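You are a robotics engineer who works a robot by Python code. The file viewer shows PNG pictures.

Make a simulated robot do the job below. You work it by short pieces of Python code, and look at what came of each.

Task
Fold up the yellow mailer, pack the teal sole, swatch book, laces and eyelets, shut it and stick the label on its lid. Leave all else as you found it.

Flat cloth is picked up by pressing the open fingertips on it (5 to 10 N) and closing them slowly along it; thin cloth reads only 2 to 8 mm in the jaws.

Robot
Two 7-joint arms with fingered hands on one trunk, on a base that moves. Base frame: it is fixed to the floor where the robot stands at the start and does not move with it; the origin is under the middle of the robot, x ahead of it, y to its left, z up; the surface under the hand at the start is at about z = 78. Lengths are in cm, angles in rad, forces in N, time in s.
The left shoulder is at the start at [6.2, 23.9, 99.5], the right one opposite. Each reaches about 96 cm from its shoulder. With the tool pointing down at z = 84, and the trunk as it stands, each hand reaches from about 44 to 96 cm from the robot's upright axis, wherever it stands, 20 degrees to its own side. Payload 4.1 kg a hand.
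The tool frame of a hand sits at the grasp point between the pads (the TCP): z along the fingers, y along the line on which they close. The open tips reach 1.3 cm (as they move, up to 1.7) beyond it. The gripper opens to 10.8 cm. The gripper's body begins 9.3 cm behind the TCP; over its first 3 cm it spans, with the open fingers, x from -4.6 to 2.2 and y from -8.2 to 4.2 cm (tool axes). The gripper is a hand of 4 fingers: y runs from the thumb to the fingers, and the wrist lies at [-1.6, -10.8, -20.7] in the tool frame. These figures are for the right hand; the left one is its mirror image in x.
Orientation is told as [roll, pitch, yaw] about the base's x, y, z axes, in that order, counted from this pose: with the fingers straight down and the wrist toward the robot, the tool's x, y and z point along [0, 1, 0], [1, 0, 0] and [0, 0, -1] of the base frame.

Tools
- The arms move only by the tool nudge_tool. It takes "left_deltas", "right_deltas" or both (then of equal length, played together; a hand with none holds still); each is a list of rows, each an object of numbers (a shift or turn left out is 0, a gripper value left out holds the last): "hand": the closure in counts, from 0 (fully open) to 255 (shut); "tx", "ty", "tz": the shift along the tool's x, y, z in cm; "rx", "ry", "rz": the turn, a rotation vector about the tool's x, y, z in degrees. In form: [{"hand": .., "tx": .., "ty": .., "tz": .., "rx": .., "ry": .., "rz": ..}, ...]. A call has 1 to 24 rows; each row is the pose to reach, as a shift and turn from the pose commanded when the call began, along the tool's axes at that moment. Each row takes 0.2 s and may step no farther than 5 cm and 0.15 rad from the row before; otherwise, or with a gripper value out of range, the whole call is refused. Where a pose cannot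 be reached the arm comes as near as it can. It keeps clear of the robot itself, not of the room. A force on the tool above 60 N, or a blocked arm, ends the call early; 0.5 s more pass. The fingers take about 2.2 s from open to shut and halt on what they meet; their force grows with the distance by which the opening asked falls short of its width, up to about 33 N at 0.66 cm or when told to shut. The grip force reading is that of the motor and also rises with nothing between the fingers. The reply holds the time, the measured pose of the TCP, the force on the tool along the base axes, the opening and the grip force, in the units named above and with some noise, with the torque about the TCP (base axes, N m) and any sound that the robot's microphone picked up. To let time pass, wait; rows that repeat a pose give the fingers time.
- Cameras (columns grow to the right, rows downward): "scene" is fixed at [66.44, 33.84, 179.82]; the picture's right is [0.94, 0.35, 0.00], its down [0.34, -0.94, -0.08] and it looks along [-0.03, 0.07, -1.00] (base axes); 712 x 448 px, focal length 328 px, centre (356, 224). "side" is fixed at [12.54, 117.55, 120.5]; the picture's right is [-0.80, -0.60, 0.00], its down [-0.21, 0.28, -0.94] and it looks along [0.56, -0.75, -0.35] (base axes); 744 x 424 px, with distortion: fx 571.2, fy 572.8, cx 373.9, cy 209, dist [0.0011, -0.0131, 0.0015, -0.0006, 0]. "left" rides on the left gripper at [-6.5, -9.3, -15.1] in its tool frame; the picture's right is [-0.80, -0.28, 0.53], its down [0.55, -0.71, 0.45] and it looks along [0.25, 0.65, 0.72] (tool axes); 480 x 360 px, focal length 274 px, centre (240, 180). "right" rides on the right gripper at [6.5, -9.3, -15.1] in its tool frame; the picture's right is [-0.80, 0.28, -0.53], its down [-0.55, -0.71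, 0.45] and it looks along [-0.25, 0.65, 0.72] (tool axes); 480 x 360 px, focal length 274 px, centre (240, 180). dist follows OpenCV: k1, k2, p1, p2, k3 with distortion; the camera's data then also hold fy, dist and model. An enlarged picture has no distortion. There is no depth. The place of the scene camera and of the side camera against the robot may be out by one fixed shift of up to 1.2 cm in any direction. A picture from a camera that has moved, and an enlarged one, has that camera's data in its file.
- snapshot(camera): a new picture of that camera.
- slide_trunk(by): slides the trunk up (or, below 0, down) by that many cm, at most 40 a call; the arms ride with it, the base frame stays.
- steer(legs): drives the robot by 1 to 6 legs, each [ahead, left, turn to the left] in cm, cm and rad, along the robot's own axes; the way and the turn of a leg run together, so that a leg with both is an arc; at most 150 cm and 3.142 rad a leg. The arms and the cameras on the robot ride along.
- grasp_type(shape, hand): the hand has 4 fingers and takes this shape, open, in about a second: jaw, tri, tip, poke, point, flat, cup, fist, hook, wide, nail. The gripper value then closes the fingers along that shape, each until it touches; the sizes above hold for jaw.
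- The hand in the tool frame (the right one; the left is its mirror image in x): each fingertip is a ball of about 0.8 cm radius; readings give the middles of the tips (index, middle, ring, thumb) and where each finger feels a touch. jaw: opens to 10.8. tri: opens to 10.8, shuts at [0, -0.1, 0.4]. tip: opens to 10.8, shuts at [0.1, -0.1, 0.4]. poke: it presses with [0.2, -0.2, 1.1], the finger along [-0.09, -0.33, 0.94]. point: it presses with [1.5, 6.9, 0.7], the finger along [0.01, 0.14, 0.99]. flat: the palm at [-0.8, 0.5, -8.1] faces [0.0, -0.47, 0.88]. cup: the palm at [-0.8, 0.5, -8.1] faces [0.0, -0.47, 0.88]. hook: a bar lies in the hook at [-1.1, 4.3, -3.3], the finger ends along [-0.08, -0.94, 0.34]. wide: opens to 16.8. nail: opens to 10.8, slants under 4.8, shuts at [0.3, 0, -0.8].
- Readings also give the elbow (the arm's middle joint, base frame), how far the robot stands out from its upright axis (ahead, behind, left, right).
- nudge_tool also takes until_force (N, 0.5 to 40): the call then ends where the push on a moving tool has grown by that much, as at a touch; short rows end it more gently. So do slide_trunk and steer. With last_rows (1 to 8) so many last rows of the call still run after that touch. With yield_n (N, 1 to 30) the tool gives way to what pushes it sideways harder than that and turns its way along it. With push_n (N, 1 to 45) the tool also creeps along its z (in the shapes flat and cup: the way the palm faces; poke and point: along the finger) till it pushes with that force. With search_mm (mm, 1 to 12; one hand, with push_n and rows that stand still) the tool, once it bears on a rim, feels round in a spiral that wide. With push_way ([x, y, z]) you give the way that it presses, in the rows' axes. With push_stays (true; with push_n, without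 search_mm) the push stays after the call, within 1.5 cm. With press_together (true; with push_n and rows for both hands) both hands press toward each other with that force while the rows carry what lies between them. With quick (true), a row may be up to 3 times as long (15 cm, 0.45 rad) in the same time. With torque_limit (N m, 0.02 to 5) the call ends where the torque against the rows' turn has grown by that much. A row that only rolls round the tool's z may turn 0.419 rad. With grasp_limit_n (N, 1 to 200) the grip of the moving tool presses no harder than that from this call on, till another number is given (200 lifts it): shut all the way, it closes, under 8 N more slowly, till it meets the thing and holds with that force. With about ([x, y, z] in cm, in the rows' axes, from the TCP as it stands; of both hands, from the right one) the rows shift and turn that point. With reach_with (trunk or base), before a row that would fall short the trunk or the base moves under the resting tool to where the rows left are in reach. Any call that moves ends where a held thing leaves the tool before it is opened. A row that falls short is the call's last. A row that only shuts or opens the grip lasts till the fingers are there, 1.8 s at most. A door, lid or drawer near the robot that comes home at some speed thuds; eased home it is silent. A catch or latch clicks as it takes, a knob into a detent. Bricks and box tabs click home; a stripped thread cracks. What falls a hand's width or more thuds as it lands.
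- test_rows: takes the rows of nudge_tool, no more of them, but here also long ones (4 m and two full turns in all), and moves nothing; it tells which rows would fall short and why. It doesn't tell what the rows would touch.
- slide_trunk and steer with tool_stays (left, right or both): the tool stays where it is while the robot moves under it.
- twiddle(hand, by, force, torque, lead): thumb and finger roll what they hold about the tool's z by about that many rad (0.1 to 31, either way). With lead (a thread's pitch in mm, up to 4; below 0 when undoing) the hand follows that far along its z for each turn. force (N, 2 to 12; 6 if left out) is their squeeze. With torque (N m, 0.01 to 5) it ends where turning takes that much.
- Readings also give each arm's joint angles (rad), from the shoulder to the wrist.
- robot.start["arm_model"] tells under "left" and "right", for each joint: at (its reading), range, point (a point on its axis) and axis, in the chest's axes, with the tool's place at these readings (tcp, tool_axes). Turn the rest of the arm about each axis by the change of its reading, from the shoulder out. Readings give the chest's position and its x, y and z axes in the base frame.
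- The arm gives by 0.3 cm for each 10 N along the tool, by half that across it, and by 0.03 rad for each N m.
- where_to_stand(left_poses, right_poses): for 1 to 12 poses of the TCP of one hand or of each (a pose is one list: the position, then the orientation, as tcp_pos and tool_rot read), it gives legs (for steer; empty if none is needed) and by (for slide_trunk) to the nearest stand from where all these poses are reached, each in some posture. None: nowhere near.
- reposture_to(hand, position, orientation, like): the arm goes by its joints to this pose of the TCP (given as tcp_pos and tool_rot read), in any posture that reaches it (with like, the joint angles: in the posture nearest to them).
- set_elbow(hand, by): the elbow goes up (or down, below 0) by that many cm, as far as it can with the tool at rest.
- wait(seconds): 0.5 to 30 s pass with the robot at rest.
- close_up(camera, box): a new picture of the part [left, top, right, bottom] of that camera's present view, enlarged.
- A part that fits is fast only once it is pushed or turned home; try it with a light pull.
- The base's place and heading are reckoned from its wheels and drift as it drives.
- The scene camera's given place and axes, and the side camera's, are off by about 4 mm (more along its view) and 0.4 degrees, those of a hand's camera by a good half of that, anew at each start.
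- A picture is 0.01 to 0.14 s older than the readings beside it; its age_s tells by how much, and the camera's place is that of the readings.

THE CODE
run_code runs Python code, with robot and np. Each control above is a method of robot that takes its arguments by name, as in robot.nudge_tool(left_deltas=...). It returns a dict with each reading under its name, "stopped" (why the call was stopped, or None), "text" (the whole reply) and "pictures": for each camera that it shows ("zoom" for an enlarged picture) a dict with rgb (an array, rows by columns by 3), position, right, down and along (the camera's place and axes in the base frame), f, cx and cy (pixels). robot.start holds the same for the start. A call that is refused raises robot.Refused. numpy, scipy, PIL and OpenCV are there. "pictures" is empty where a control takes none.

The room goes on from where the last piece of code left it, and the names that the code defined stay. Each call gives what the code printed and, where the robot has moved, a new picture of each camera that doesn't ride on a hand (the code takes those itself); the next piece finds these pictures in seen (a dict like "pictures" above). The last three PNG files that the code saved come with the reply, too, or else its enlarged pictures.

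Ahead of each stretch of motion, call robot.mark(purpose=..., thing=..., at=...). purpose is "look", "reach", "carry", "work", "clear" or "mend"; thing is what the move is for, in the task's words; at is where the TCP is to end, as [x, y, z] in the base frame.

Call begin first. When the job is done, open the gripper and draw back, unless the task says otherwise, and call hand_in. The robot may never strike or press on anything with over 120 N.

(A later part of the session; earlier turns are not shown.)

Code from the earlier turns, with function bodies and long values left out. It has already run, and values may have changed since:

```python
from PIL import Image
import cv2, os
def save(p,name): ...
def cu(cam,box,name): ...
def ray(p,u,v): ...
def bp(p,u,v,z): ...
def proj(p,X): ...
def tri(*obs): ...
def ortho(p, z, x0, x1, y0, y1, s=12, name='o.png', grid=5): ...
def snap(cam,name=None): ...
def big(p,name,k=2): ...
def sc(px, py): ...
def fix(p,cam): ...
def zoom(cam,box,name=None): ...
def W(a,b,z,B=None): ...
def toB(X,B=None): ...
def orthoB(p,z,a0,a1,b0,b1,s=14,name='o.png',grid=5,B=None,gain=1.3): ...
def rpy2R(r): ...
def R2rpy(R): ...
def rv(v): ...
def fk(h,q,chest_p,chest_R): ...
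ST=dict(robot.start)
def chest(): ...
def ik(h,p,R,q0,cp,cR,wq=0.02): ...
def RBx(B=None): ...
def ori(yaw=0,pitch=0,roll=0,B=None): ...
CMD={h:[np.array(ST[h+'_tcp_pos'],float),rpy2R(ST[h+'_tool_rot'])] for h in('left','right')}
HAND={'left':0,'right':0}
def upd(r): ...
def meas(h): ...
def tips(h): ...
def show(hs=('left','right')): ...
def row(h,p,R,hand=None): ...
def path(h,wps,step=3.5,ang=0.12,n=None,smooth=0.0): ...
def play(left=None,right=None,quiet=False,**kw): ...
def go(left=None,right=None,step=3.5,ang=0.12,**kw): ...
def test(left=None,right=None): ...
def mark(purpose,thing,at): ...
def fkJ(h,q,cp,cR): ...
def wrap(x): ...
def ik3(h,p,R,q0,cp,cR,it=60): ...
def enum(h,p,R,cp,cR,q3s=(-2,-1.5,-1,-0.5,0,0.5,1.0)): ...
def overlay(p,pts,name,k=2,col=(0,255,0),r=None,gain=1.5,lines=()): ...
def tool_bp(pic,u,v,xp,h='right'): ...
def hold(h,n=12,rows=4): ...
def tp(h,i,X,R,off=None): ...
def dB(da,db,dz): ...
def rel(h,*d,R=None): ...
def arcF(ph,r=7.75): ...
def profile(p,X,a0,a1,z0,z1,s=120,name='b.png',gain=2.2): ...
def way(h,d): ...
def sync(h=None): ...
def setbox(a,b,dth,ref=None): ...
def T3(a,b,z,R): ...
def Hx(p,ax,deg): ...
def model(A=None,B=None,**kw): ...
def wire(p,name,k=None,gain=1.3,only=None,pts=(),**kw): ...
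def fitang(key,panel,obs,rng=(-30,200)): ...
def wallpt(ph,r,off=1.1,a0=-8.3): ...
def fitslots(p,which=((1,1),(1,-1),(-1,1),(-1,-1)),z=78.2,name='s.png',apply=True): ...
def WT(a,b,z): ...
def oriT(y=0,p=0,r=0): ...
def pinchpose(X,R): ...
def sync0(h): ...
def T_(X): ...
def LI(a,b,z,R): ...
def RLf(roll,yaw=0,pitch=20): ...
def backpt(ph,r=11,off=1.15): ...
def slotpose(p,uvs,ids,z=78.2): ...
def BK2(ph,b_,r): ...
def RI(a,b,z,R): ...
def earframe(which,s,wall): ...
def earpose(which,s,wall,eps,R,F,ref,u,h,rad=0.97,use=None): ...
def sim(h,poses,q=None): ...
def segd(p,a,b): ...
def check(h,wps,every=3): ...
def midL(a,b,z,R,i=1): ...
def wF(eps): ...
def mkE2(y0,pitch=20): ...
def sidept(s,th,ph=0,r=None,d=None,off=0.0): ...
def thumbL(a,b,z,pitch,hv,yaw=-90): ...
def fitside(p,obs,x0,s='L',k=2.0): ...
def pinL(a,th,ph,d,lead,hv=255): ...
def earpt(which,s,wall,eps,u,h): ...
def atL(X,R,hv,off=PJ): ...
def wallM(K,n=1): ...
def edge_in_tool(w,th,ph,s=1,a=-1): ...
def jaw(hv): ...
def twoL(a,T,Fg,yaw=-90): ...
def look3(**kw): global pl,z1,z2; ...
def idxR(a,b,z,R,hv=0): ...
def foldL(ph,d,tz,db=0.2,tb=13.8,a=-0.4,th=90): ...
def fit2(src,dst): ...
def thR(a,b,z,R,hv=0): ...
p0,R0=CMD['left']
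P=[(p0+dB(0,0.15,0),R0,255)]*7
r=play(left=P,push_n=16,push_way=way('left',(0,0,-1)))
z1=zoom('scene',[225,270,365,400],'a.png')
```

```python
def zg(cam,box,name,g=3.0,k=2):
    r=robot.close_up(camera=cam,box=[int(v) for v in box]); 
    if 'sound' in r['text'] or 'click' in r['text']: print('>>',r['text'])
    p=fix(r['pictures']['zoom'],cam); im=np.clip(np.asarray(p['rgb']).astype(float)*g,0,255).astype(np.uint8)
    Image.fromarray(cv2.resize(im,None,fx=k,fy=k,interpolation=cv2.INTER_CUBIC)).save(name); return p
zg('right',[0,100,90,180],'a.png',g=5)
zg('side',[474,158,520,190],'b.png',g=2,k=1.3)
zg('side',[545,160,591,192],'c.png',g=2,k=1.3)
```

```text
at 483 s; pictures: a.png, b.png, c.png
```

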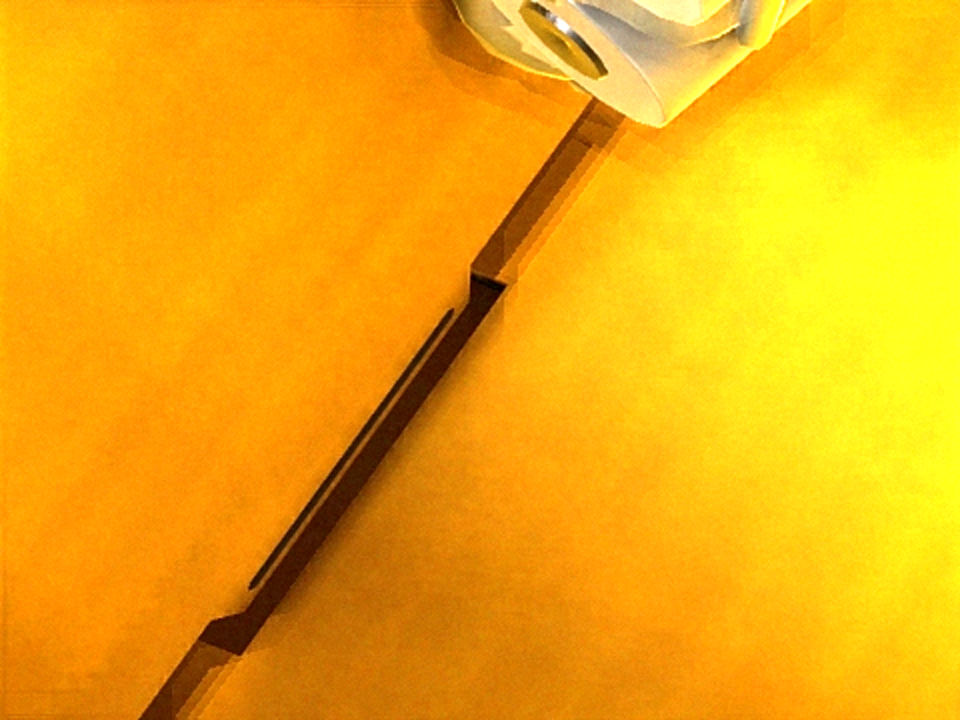

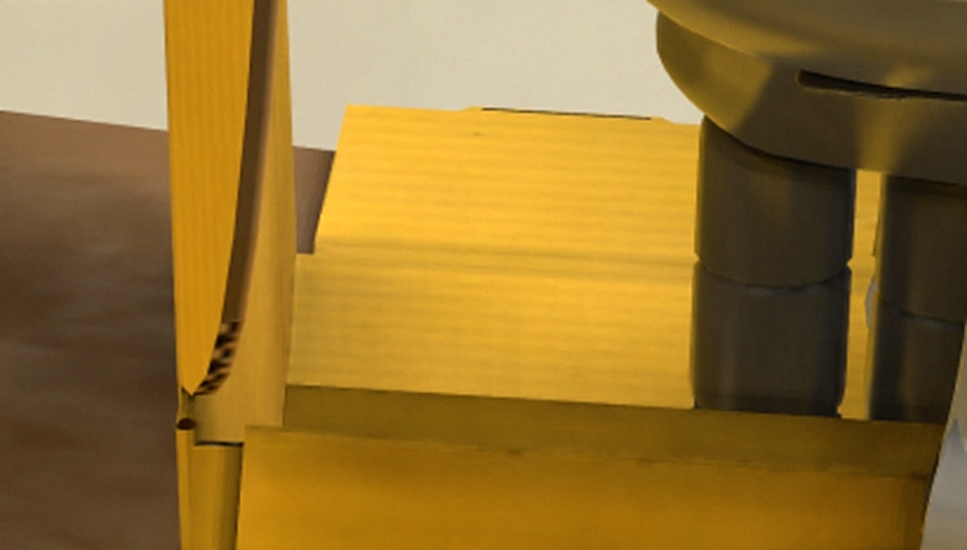

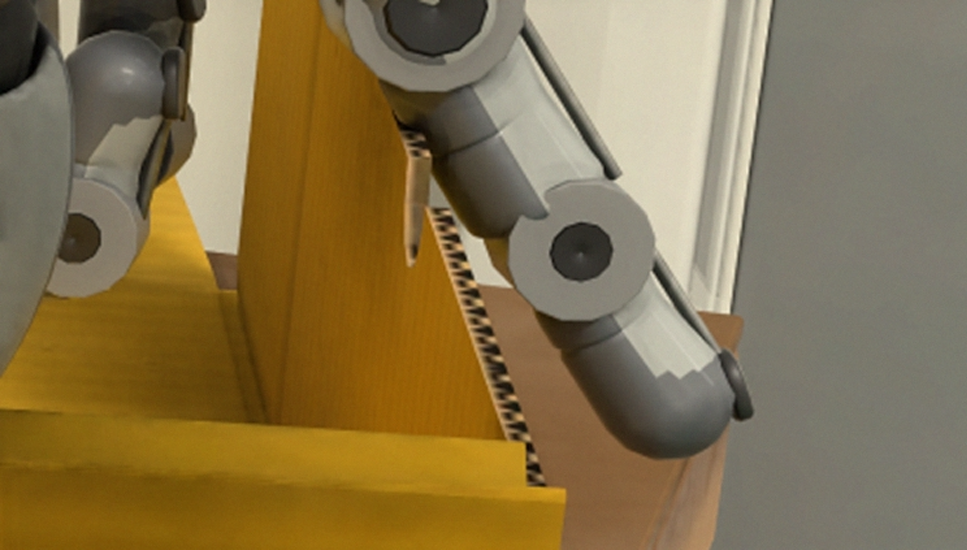

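```python
sync0('left'); p0,R0=meas('left')
r=robot.nudge_tool(left_deltas=[{'hand':190,'tz':-0.35}]*4); upd(r); HAND['left']=190; sync0('left'); show(['left','right'])
zg('right',[0,100,90,180],'a.png',g=4); z1=zoom('scene',[225,270,365,400],'b.png')
```

```text
t 485.0 stopped: None
left box [-0.4  12.17 81.  ] cmd [-0.4  12.17 81.  ] F(box) [ 0.7 -1.1  1.3] w 3.21 grip 0.1 q [ 2.01  0.37 -2.28  1.84  2.46  0.05 -0.48] elb [ -7.  38. 131.]
   tips [[-1.19, 9.47, 80.49], [0.54, 9.65, 80.37], [2.4, 9.83, 80.84], [-0.27, 14.49, 80.9]]
right box [-4.71 -3.47 80.99] cmd [-5.13 -3.2  80.34] F(box) [ 4.8 -2.9 22.9] w 9.87 grip 0.0 q [ 1.7   1.12 -2.15  1.83 -1.66  0.48 -2.13] elb [-25. -27. 127.]
   tips [[0.82, -3.32, 78.93], [-3.71, -5.34, 85.67], [-3.89, -7.26, 86.4], [-10.63, -4.15, 82.43]]
   > left_mean force: [0.44, -0.92, 0.95]
   > left_touch: [-, [0.89, 1.76, 0.55], [2.69, 1.52, 0.16], -]
   > right_mean force: [4.81, -2.5, 23.64]
   > right_still pressing with: 23
   > right_touch: [[-0.55, 6.55, 0.8], -, -, [-0.2, -4.28, -3.92]]
   > left joints allow a turn about the tool's z of: [2.793, -0.349]
at 487 s; pictures: scene, side, a.png, b.png
```

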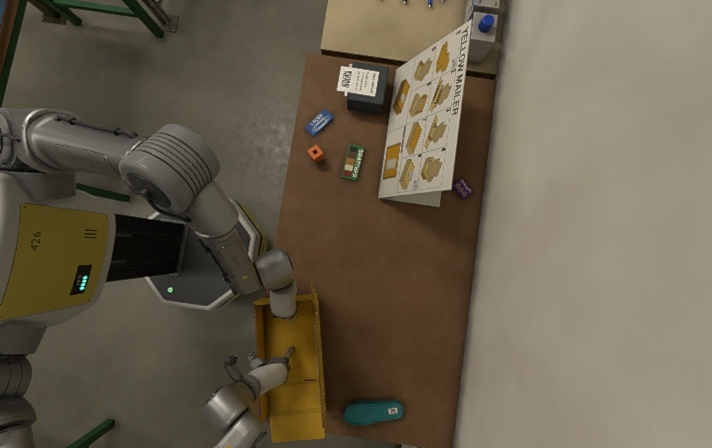

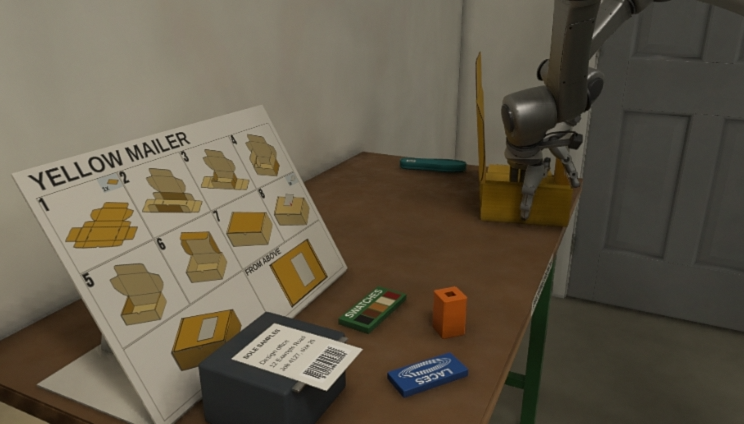

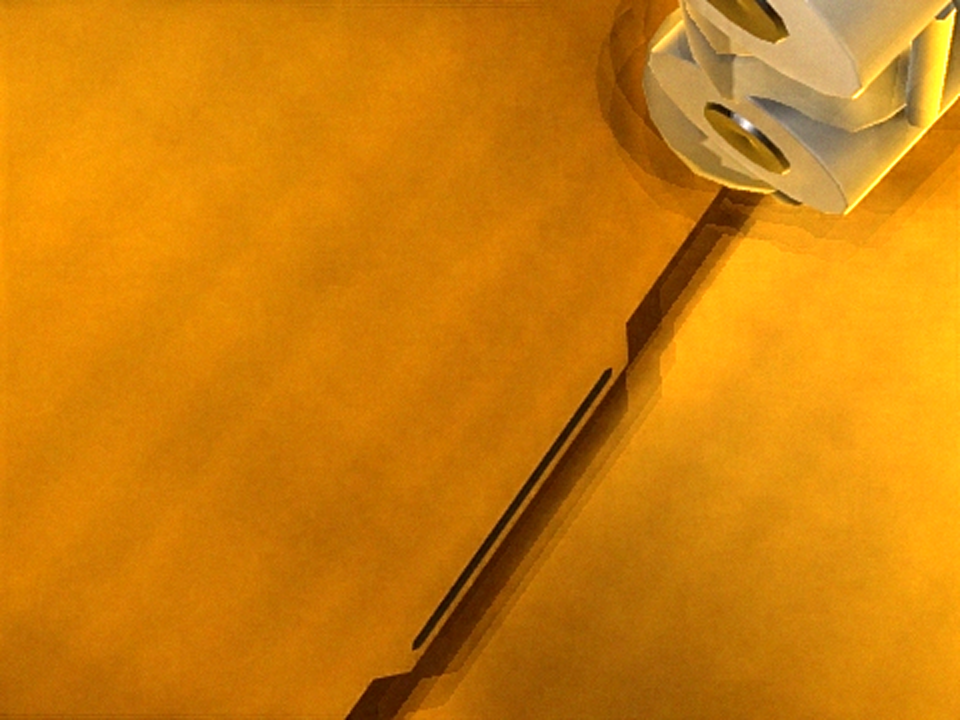

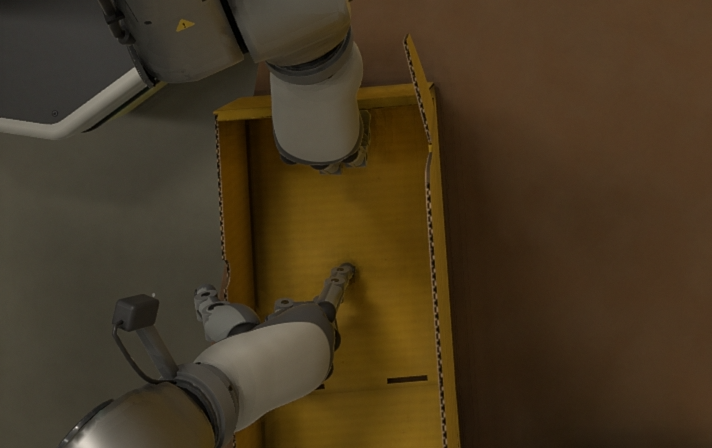

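```python
z1=zoom('scene',[225,270,365,440]); im=orthoB(z1,78.2,-13,13,-31,17,s=20,name='a.png'); pl=snap('left'); wire(pl,'b.png',iL=172,K=85.5,only=['F','sL','base'])
```

```text
at 490 s; pictures: a.png, b.png
```

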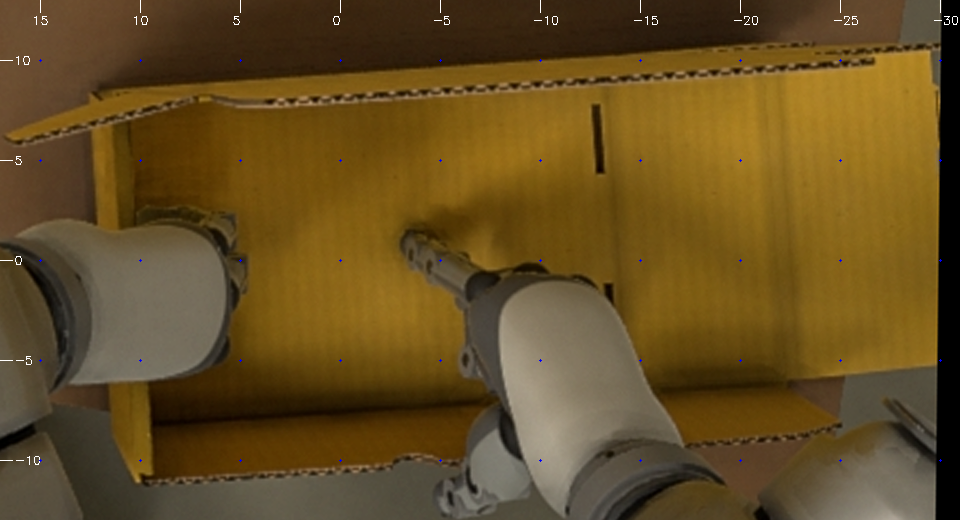

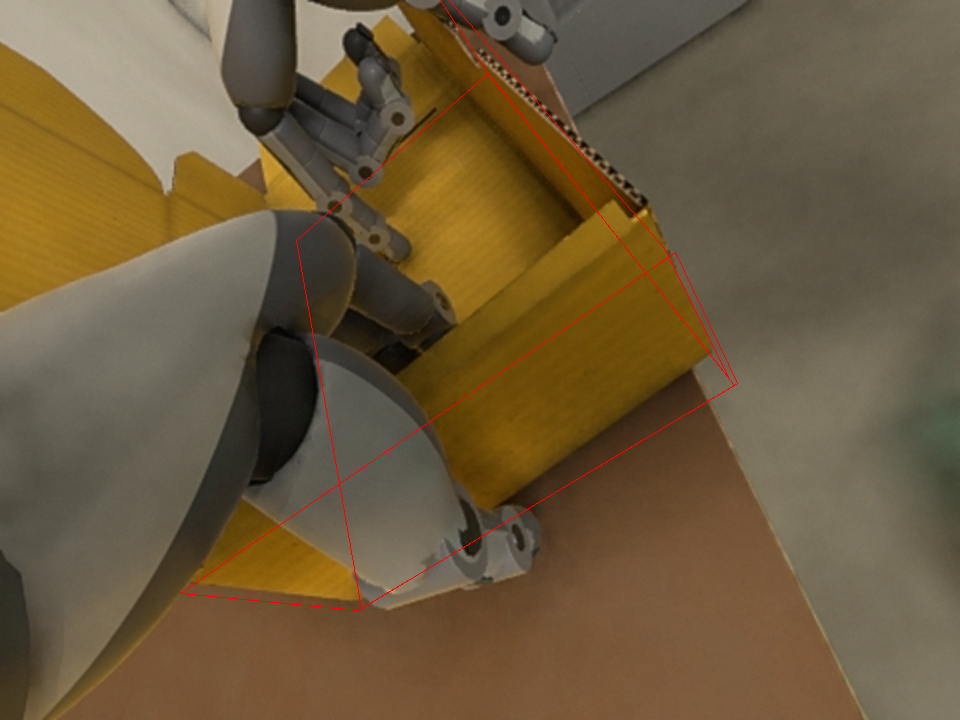

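```python
fit2([(4.48,-12.22),(-2.76,-12.22),(7.95,-29),(8.6,13.0),(-8.55,13.0)],[(6.08,-12.9),(-1.15,-13.4),(10.4,-29.5),(8.35,12.45),(-8.75,11.5)])
p0,R0=CMD['left']; X=toB(p0); print(X)
mark('work','yellow mailer: press left inner wall out',W(X[0],12.5,X[2]))
P=path('left',[(W(X[0],12.55,X[2]),R0,255)],n=3)
play(left=P,quiet=True,grasp_limit_n=9)
r=robot.nudge_tool(left_deltas=[{'hand':255}]); upd(r); r=robot.wait(seconds=1.5); upd(r); show(['left']); print(r['left_fingertips'])
zg('right',[0,100,90,180],'a.png',g=4)
```

```text
res [[-0.13, -0.02], [-0.12, 0.01], [0.11, 0.06], [0.08, 0.06], [0.06, -0.1]]
BOX in table frame [ -6.94 -17.94] 12.86
[-0.22713323 13.2341622  81.        ]
t 494.8 stopped: None
left box [-0.22 12.72 81.04] cmd [-0.23 12.55 81.  ] F(box) [0.7 4.2 0.6] w 1.62 grip 8.7 q [ 2.01  0.36 -2.27  1.82  2.46  0.04 -0.47] elb [ -6.  39. 131.]
   tips [[-1.19, 10.98, 80.51], [0.68, 10.84, 80.71], [2.33, 10.97, 80.97], [-0.22, 13.73, 80.81]]
   > left_mean force: [-1.28, 4.47, 0.08]
   > left_touch: [[-0.99, 1.16, 0.51], -, [2.78, 0.89, 0.09], [0.02, -0.24, 0.19]]
   > right_mean force: [4.56, -0.61, 22.46]
   > right_still pressing with: 23
   > right_touch: [[-0.51, 6.61, 0.84], -, -, [-0.17, -4.24, -3.89]]
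[[-0.86, 1.83, 0.43], [1.02, 1.84, 0.25], [2.66, 1.59, 0.02], [-0.07, -0.99, 0.28]]
at 496 s; pictures: scene, side, a.png
```

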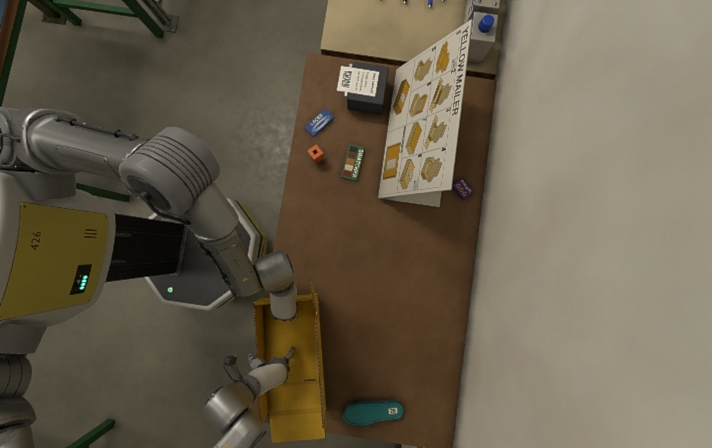

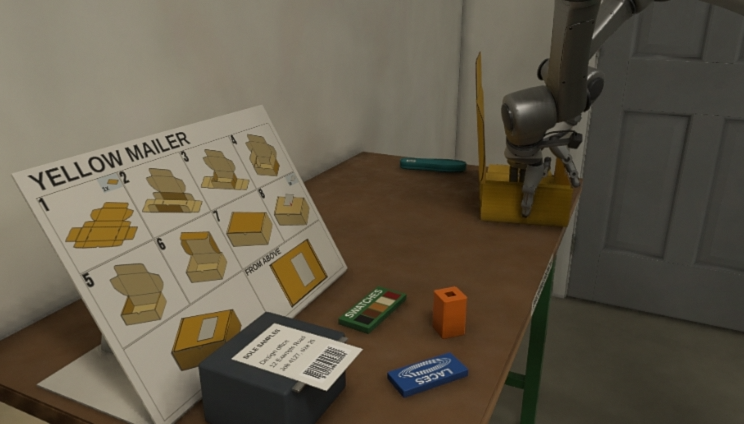

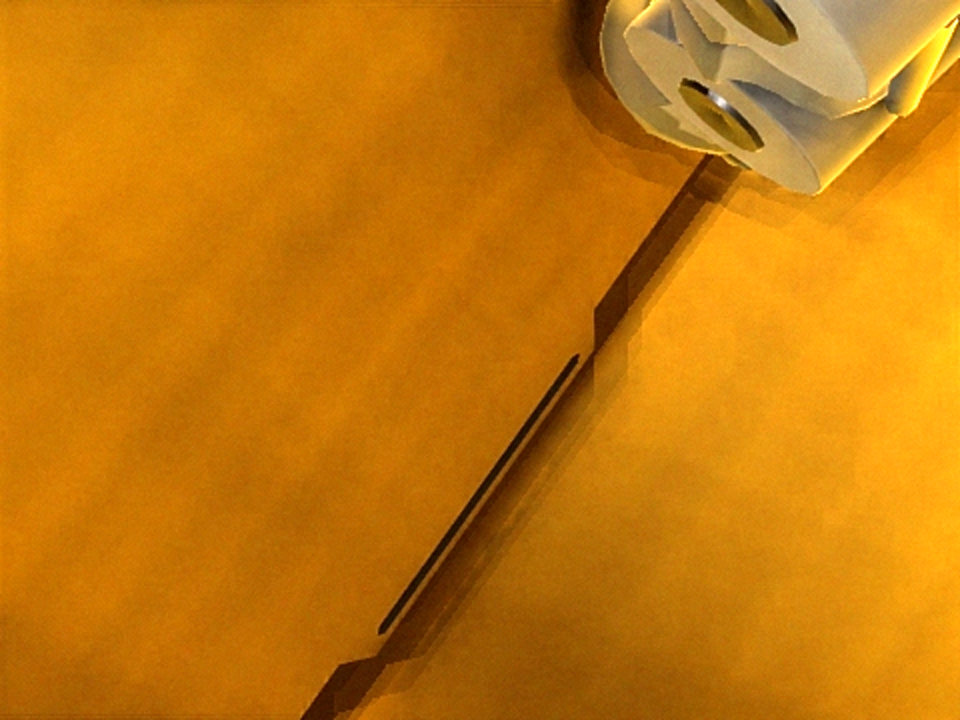

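```python
p0,R0=CMD['left']
P=path('left',[(p0+dB(0,0.55,0.1),R0,255)],n=3)
play(left=P,quiet=True,grasp_limit_n=200)
r=robot.wait(seconds=2); upd(r); show(['left']); print(r['left_fingertips'])
zg('right',[0,100,90,180],'a.png',g=4)
Rt=ori(0,6,8); sync('right')
LH=[thR(-11.0,-4,88,ori(0,-16,10)),idxR(2.5,-3,98,ori(0,-6,9)),idxR(5,-2,108,ori(0,2,8)),idxR(8,-2,111.3,Rt),idxR(13,-2,111.3,Rt),idxR(13,-2,107.9,Rt)]
test(right=LH)
```

```text
t 501.1 stopped: None
left box [-0.16 13.27 80.89] cmd [-0.23 13.1  81.1 ] F(box) [1.6 1.  0.4] w 1.04 grip 33.0 q [ 2.    0.37 -2.28  1.84  2.45  0.05 -0.48] elb [ -6.  39. 131.]
   tips [[-1.03, 11.83, 80.39], [0.71, 11.8, 80.64], [2.57, 11.72, 81.06], [-0.46, 13.69, 80.72]]
   > left_mean force: [1.09, 1.64, -0.14]
   > left_touch: [[-0.79, 1.06, 0.37], [0.88, 0.87, 0.32], [2.65, 0.81, -0.09], [-0.06, 0.11, 0.12]]
   > right_mean force: [3.71, -0.55, 23.2]
   > right_still pressing with: 23
   > right_touch: [[-0.46, 6.6, 0.85], -, -, [-0.21, -4.42, -3.92]]
[[-0.78, 1.51, 0.42], [0.96, 1.42, 0.19], [2.83, 1.35, -0.21], [-0.33, -0.39, 0.19]]
every row is in reach
right fingertips at the last pose, as now bent (base frame): [[70.7, 6.8, 106.4], [65.4, 2.5, 111.3], [65.8, 0.7, 112.0], [60.3, 1.3, 105.9]]
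at 503 s; pictures: scene, side, a.png
```

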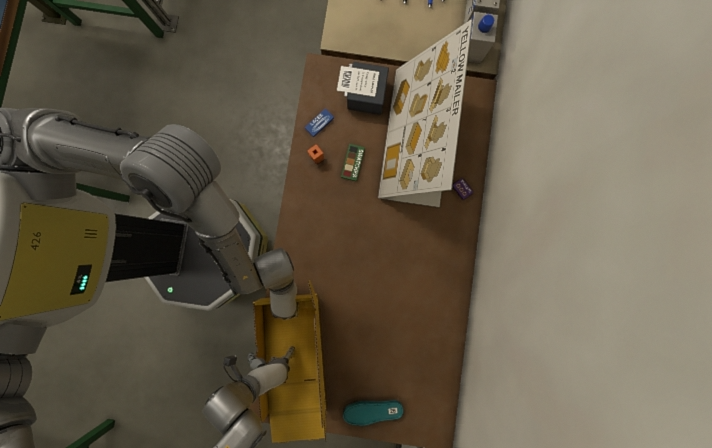

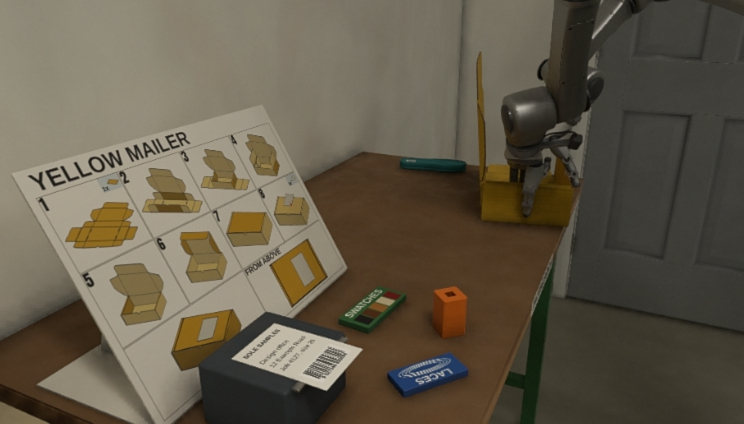

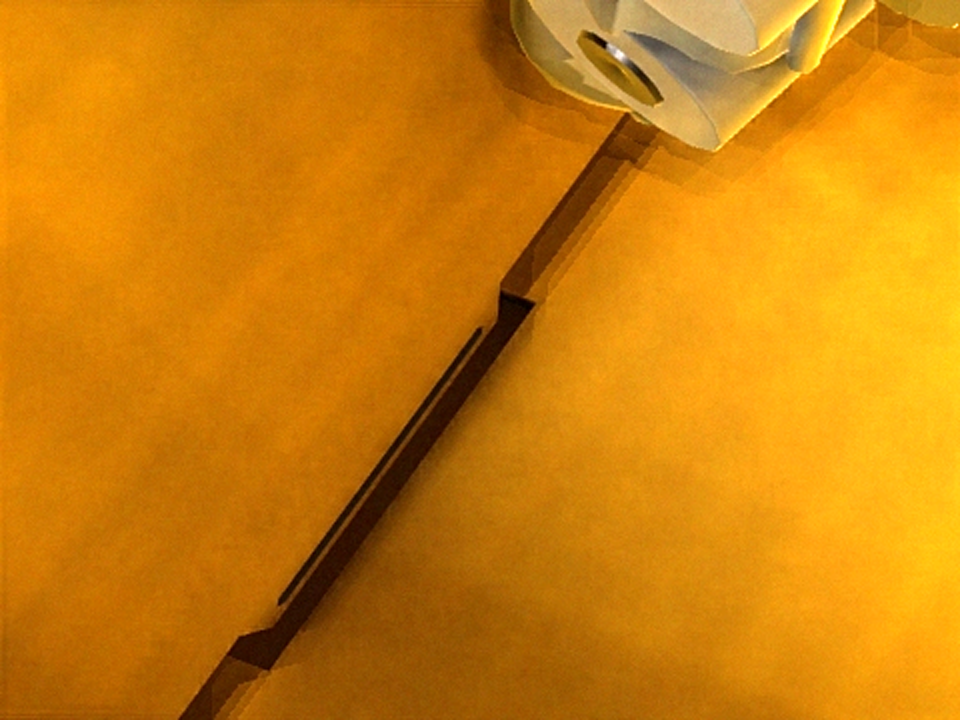

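```python
mark('reach','yellow mailer: lid top edge',LH[-1][0])
go(right=LH,step=3.5,quiet=True)
mark('work','yellow mailer: back wall upright',idxR(8.3,-2,108,Rt)[0])
go(right=[idxR(8.4,-2,108.0,Rt)],step=1.2,until_force=5,quiet=True)
r=robot.nudge_tool(left_deltas=[{'hand':255}]*5,grasp_limit_n=10); upd(r); show()
z2=zoom('side',[420,40,660,250]); wire(z2,'a.png',K=90,lid=3,F=90,iL=180,only=['lid','tuck','K','sL'])
zg('side',[470,155,594,226],'b.png',g=1.8,k=1.3)
```

```text
t 509.3 stopped: None
left box [-0.18 13.22 81.03] cmd [-0.23 13.1  81.1 ] F(box) [-1.9  0.4 -0.5] w 1.11 grip 10.3 q [ 2.01  0.37 -2.28  1.84  2.46  0.05 -0.47] elb [ -6.  40. 131.]
   tips [[-1.19, 11.52, 80.6], [0.61, 11.72, 80.69], [2.45, 11.59, 81.07], [-0.34, 13.74, 80.83]]
right box [  8.44  -1.95 108.72] cmd [  8.48  -1.79 108.4 ] F(box) [ 3.  -1.9 15. ] w 10.38 grip 0.1 q [ 2.02  1.24 -1.95  1.7  -1.45  0.6  -2.44] elb [-33. -23. 136.]
   tips [[14.23, -1.87, 109.2], [7.34, -3.65, 113.45], [6.87, -5.54, 114.11], [2.44, -2.68, 107.56]]
   > left_mean force: [-1.54, -1.01, 0.05]
   > left_touch: [[-0.87, 1.15, 0.38], [0.8, 0.93, 0.3], [2.75, 0.67, -0.16], [-0.13, 0.12, 0.19]]
   > right_mean force: [3.53, -0.74, 14.97]
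   > right_touch: [[-0.44, 6.44, 0.75], -, -, -]
   > left joints allow a turn about the tool's z of: [3.142, -0.349]
at 509 s; pictures: scene, side, a.png, b.png
```

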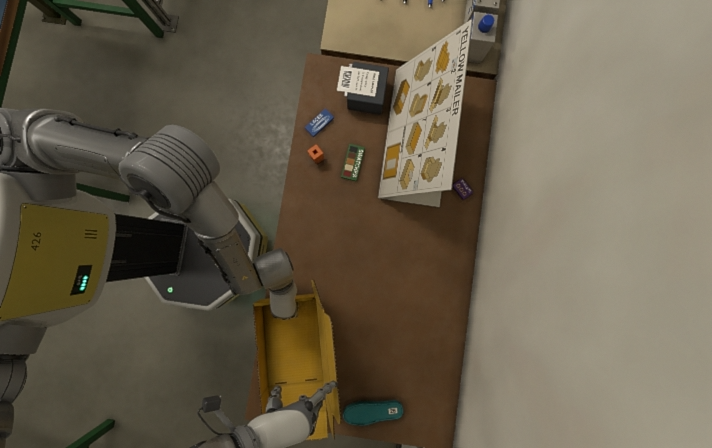

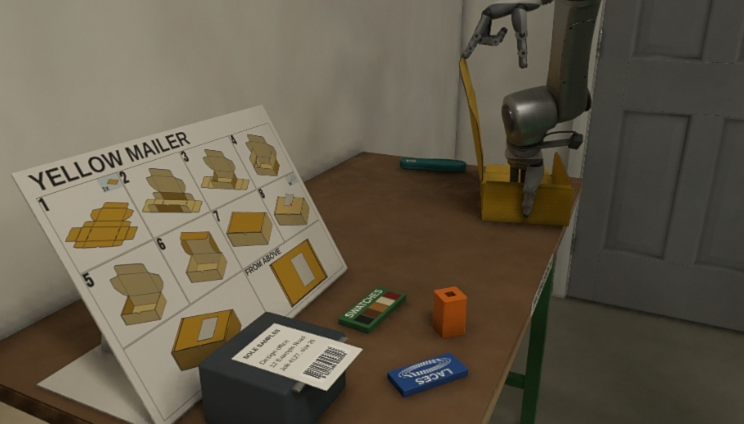

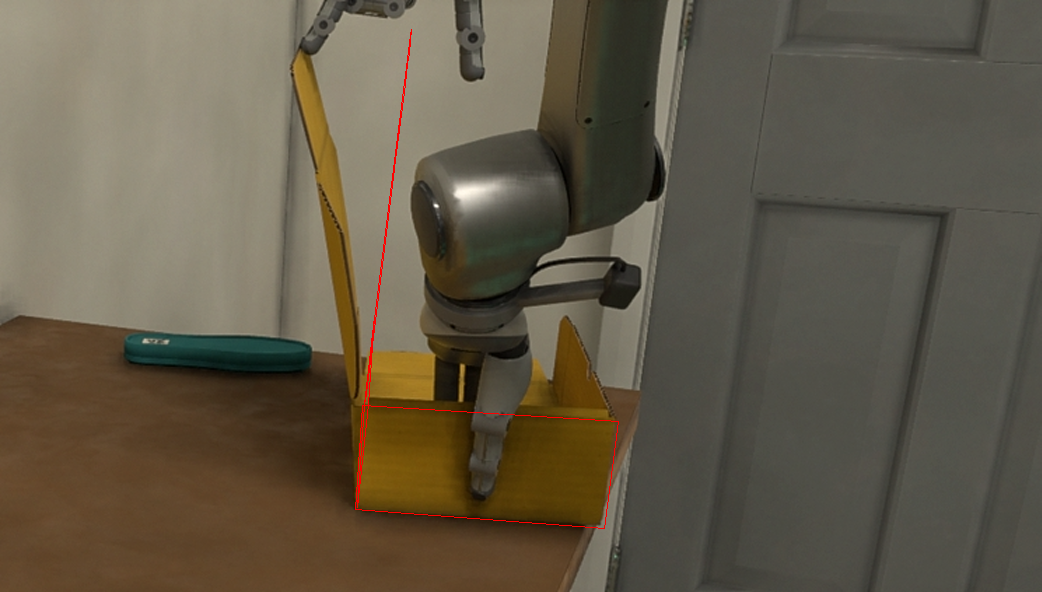

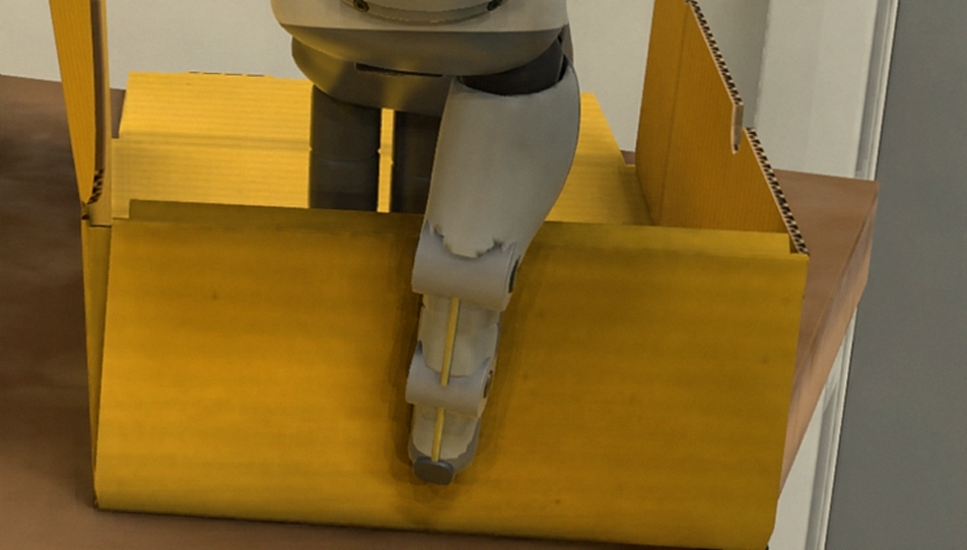

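```python
mark('mend','yellow mailer: lid top edge',CMD['right'][0]+dB(0,0,3))
go(right=[rel('right',0,0,3.0)],step=1.0); sync0('right')
z2=zoom('side',[420,20,660,250]); wire(z2,'a.png',K=85.5,lid=0,F=90,iL=180,only=['lid','tuck','K','sL'])
z1=zoom('scene',[230,260,400,440]); wire(z1,'b.png',K=85.5,lid=0,F=90,iL=180,only=['lid','tuck','K','F','sL'])
```

```text
t 510.5 stopped: None
right box [  8.43  -1.83 110.82] cmd [  8.48  -1.79 111.4 ] F(box) [-0.6 -0.2  0.4] w 10.36 grip 0.2 q [ 2.04  1.25 -1.91  1.66 -1.36  0.68 -2.52] elb [-33. -23. 136.]
   tips [[14.33, -1.7, 111.05], [7.52, -3.52, 115.59], [7.07, -5.41, 116.27], [2.39, -2.57, 109.89]]
   > left_touch: [[-1.1, 1.06, 0.46], [0.9, 0.87, 0.32], [2.53, 0.72, -0.08], [-0.06, 0.07, 0.17]]
   > right joints allow a turn about the tool's z of: [5.934, -0.175]
at 511 s; pictures: scene, side, a.png, b.png
```

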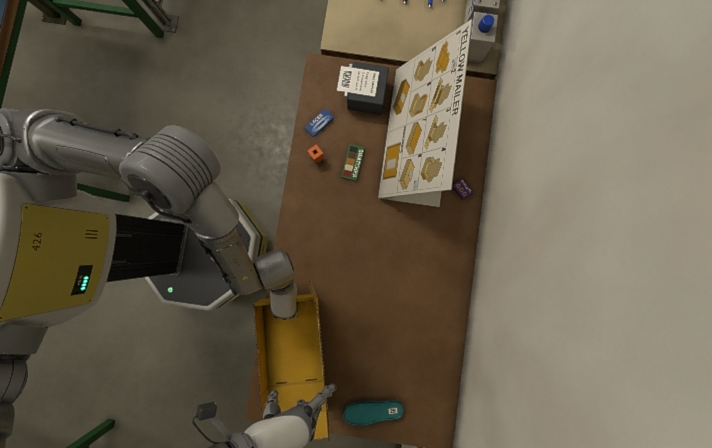

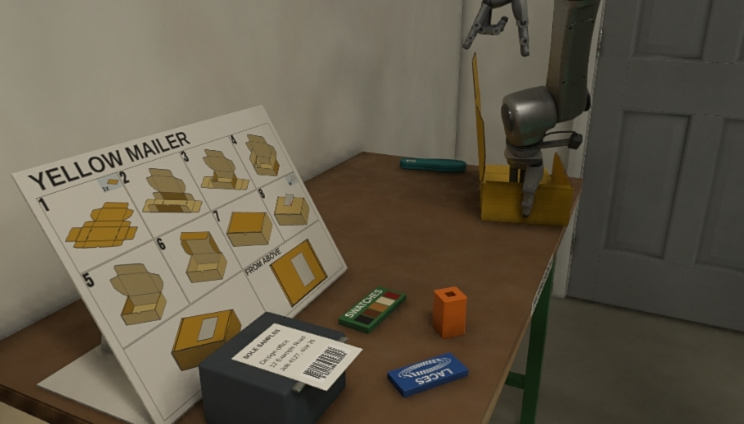

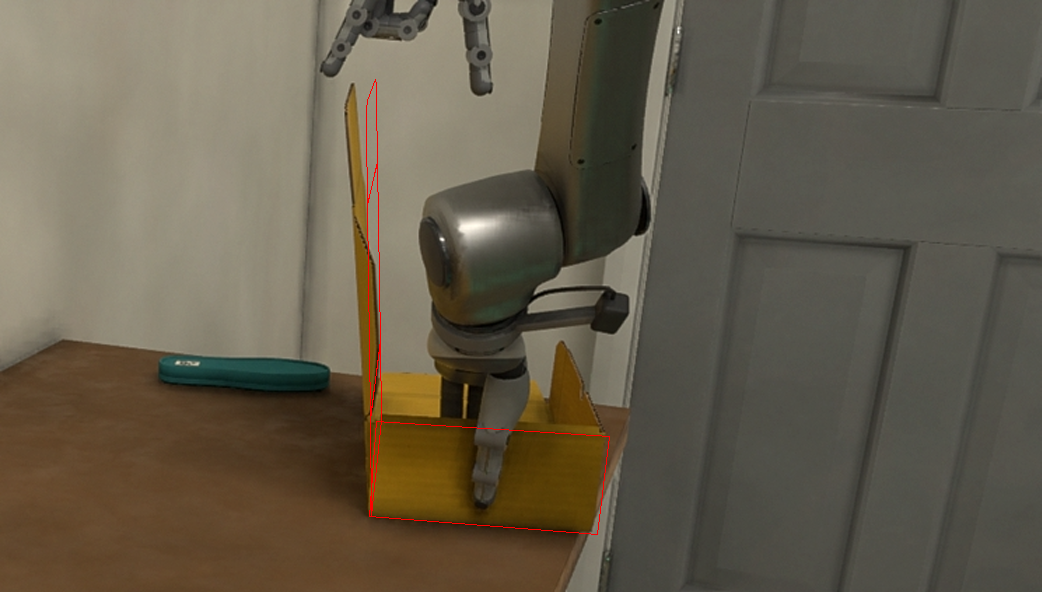

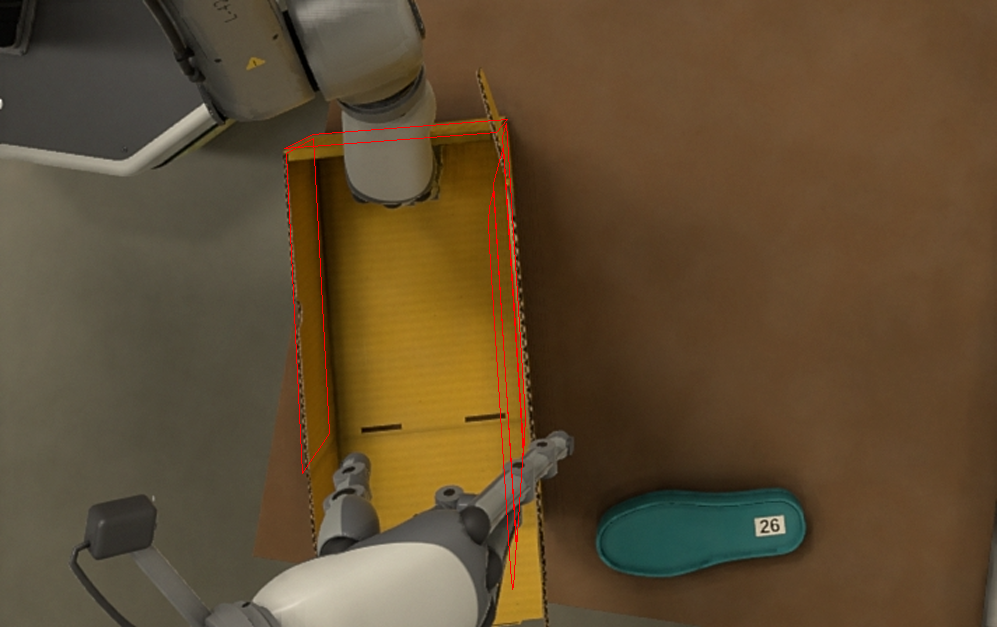

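```python
mark('work','yellow mailer: back wall upright',idxR(8.3,-2,108,Rt)[0])
go(right=[idxR(15.0,-2,110,Rt),idxR(14.8,-2,108.1,Rt),idxR(8.0,-2,108.2,Rt)],step=1.2,until_force=6); show(['left'])
z2=zoom('side',[420,20,660,250]); wire(z2,'a.png',K=90,lid=3,F=90,iL=180,only=['lid','tuck','K','sL'])
zg('side',[470,155,594,226],'b.png',g=1.8,k=1.3)
```

```text
t 515.0 stopped: None
right box [  1.67  -2.07 107.88] cmd [  1.76  -2.03 107.79] F(box) [ 1.  -0.2  0.6] w 10.56 grip 0.3 q [ 2.08  1.37 -1.97  1.9  -1.54  0.65 -2.33] elb [-38. -25. 136.]
   tips [[7.92, -1.98, 108.26], [0.76, -3.76, 112.65], [0.31, -5.66, 113.33], [-4.36, -2.8, 106.95]]
   > left_touch: [[-0.94, 1.09, 0.51], [0.87, 0.94, 0.27], [2.71, 0.81, -0.07], [-0.1, 0.06, 0.18]]
   > right_touch: [[0.16, 4.76, -1.19], -, -, -]
   > right joints allow a turn about the tool's z of: [5.76, -0.349]
t 515.0 stopped: None
left box [-0.21 12.95 81.07] cmd [-0.23 13.1  81.1 ] F(box) [-0.8 -1.6  2. ] w 0.89 grip 9.7 q [ 2.01  0.37 -2.28  1.84  2.46  0.05 -0.47] elb [ -6.  40. 132.]
   tips [[-1.15, 11.45, 80.61], [0.68, 11.39, 80.7], [2.42, 11.32, 81.11], [-0.38, 13.58, 80.77]]
   > left_touch: [[-0.94, 1.09, 0.51], [0.87, 0.94, 0.27], [2.71, 0.81, -0.07], [-0.1, 0.06, 0.18]]
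   > right_touch: [[0.16, 4.76, -1.19], -, -, -]
   > right joints allow a turn about the tool's z of: [5.76, -0.349]
at 515 s; pictures: scene, side, a.png, b.png
```

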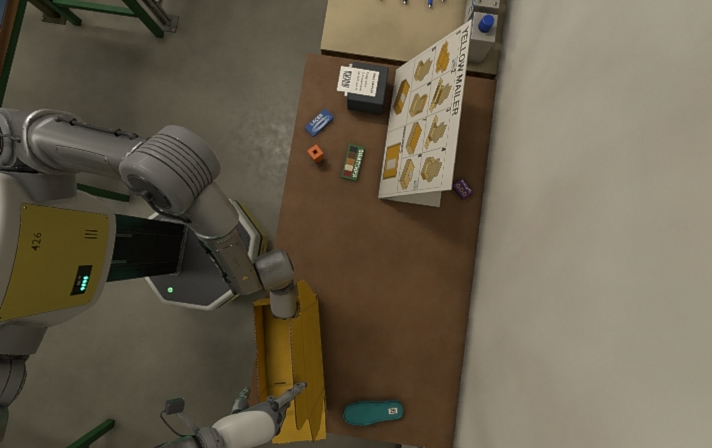

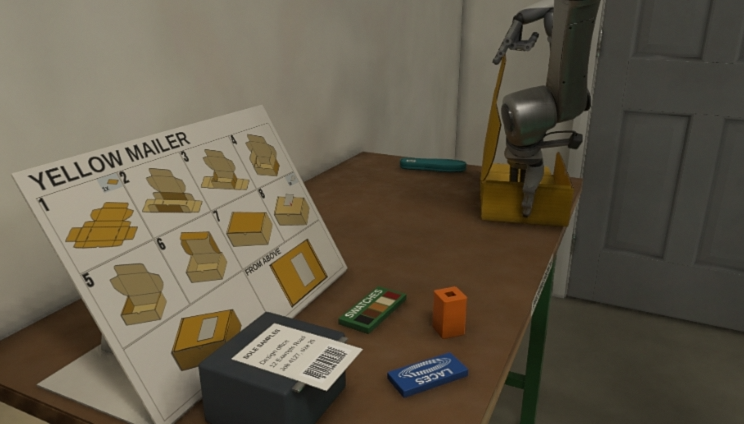

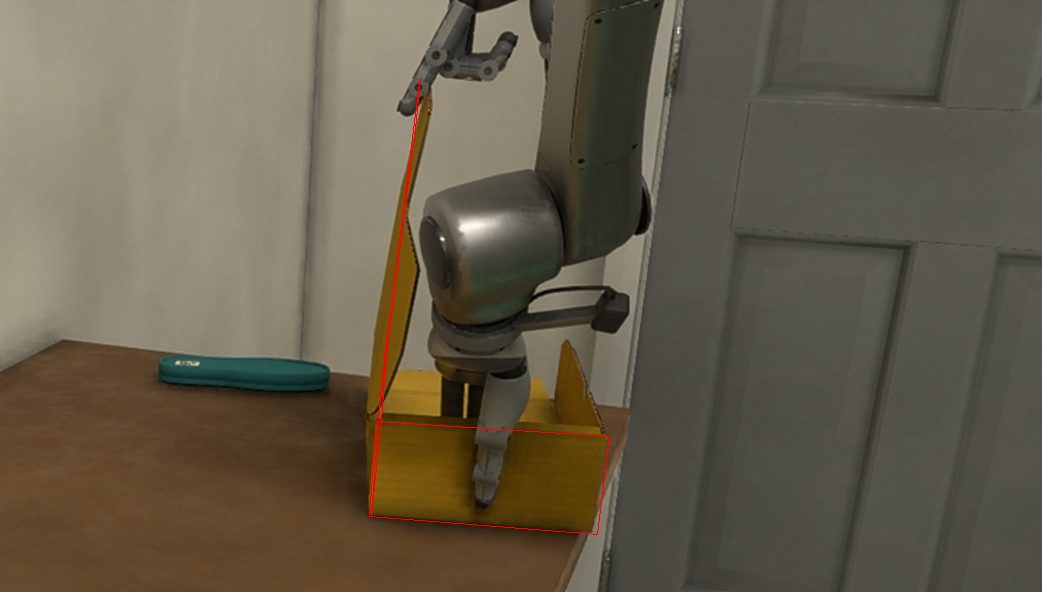

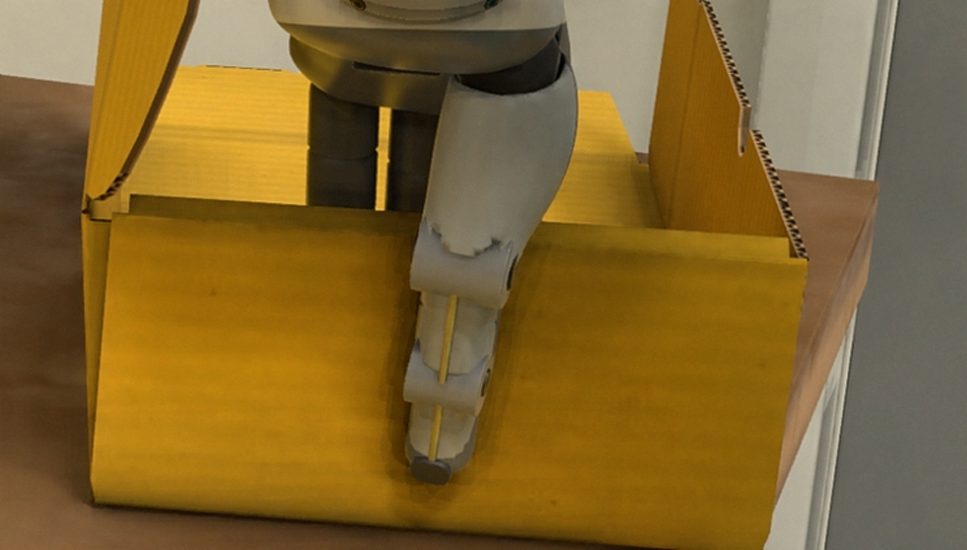

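```python
r=robot.nudge_tool(left_deltas=[{'hand':255}]*6,grasp_limit_n=4); upd(r); show(['left']); print(r['left_fingertips'])
zg('side',[470,155,594,226],'b.png',g=1.8,k=1.3)
```

```text
t 516.7 stopped: None
left box [-0.25 13.04 80.86] cmd [-0.23 13.1  81.1 ] F(box) [-0.7 -1.2  3. ] w 0.76 grip 4.4 q [ 2.01  0.37 -2.28  1.84  2.46  0.05 -0.47] elb [ -6.  39. 132.]
   tips [[-1.24, 11.53, 80.28], [0.52, 11.41, 80.53], [2.33, 11.37, 80.83], [-0.26, 13.71, 80.55]]
   > left_mean force: [-0.14, -0.91, 2.29]
   > left_touch: [[-1.01, 0.93, 0.54], [0.88, 0.87, 0.44], [2.68, 0.78, -0.02], [-0.11, 0.0, 0.39]]
   > right_mean force: [1.04, 0.34, 0.0]
   > right_touch: [[0.22, 4.94, -1.11], -, -, -]
   > left joints allow a turn about the tool's z of: [3.142, -0.349]
[[-0.89, 1.59, 0.49], [0.87, 1.59, 0.26], [2.68, 1.5, -0.02], [-0.06, -0.66, 0.34]]
at 517 s; pictures: scene, side, b.png
```

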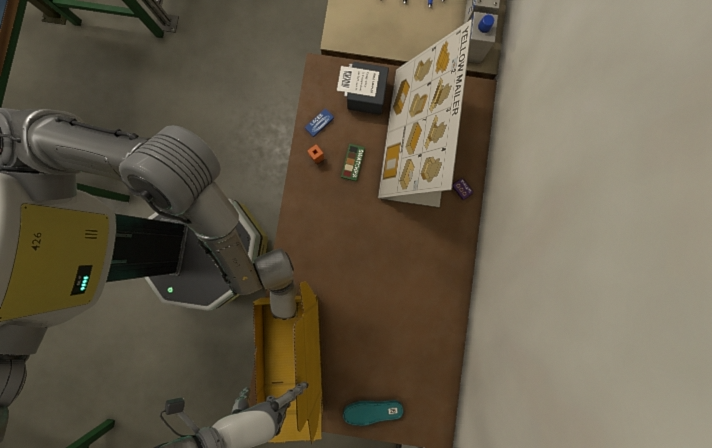

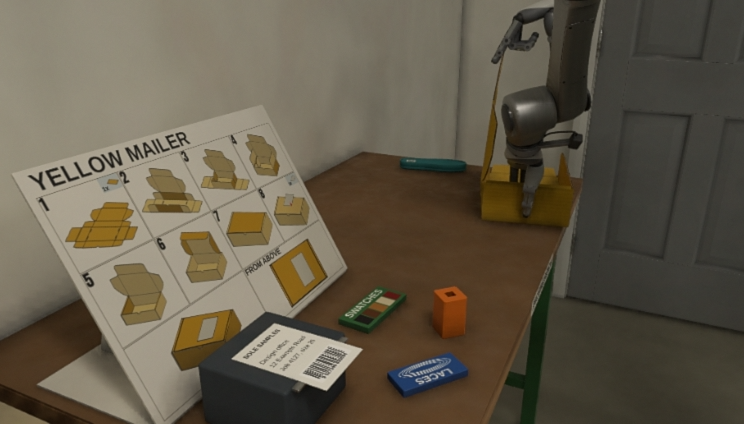

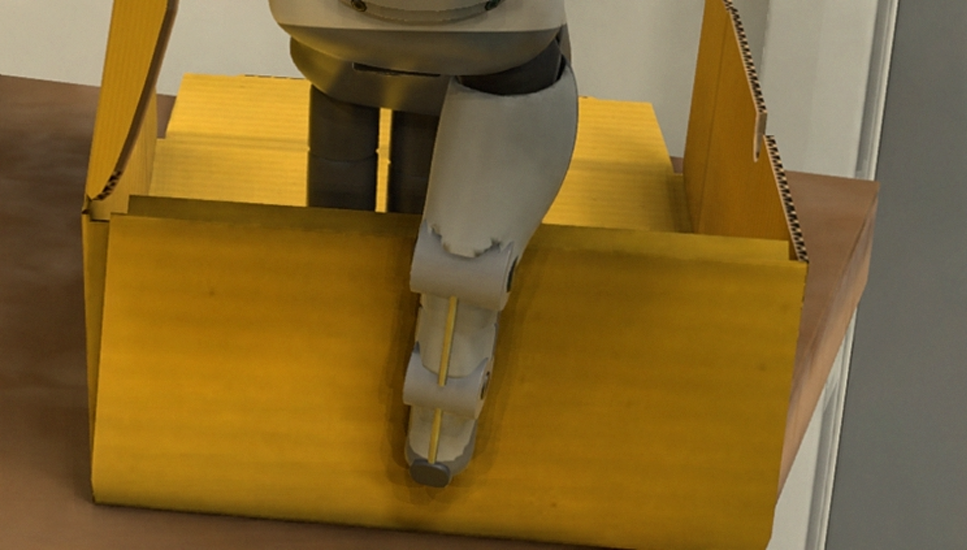

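```python
r=robot.nudge_tool(left_deltas=[{'hand':255}]*2,grasp_limit_n=12); upd(r)
mark('clear','yellow mailer: lid',idxR(13.5,-2,111.5,Rt)[0])
go(right=[idxR(12.8,-2,108.6,Rt),idxR(13.6,-2,109.2,Rt)],step=1.5,quiet=True)
Rp=ori(0,-18,10)
TO=[idxR(13.8,-2,112,Rt),idxR(7,-1,112.2,ori(0,0,8)),idxR(-2,2,106,ori(0,-10,10)),idxR(-6.3,7,96,Rp)]
test(right=TO+[idxR(-6.3,12.3,88.5,Rp),idxR(-6.3,12.3,86.5,Rp)]); check('right',TO+[idxR(-6.3,12.3,88.5,Rp)])
mark('reach','yellow mailer: left rim',idxR(-6.3,12.3,88.5,Rp)[0])
go(right=TO,step=3.0)
z1=zoom('scene',[225,270,365,440]); im=orthoB(z1,78.2,-13,13,-31,17,s=20,name='a.png'); snap('right','b.png')
```

```text
every row is in reach
right fingertips at the last pose, as now bent (base frame): [[46.2, 11.3, 86.4], [42.9, 7.7, 93.2], [43.6, 5.9, 94.0], [36.1, 5.9, 90.2]]
min dist to orange 59.8 err 0.03 margins [0.82 1.17 0.51 0.35 1.12 1.14 0.49] elbow z 134 end q [ 1.97  0.97 -2.04  2.16 -1.74  0.69 -1.65] end elbow [-27. -40. 134.]
t 522.5 stopped: None
right box [-12.35   6.96  98.05] cmd [-12.17   6.96  98.17] F(box) [ 0.2 -0.6  0.2] w 10.39 grip 0.0 q [ 2.06  1.23 -2.04  2.16 -1.46  0.78 -2.04] elb [-33. -22. 136.]
   tips [[-6.85, 7.06, 95.85], [-11.26, 5.1, 102.72], [-11.42, 3.18, 103.46], [-18.25, 6.25, 99.64]]
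   > left_touch: [[-0.88, 0.99, 0.37], [1.08, 0.89, 0.26], [2.71, 0.76, -0.08], [-0.14, 0.01, 0.23]]
   > right joints allow a turn about the tool's z of: [5.585, -0.524]
at 523 s; pictures: scene, side, a.png, b.png
```

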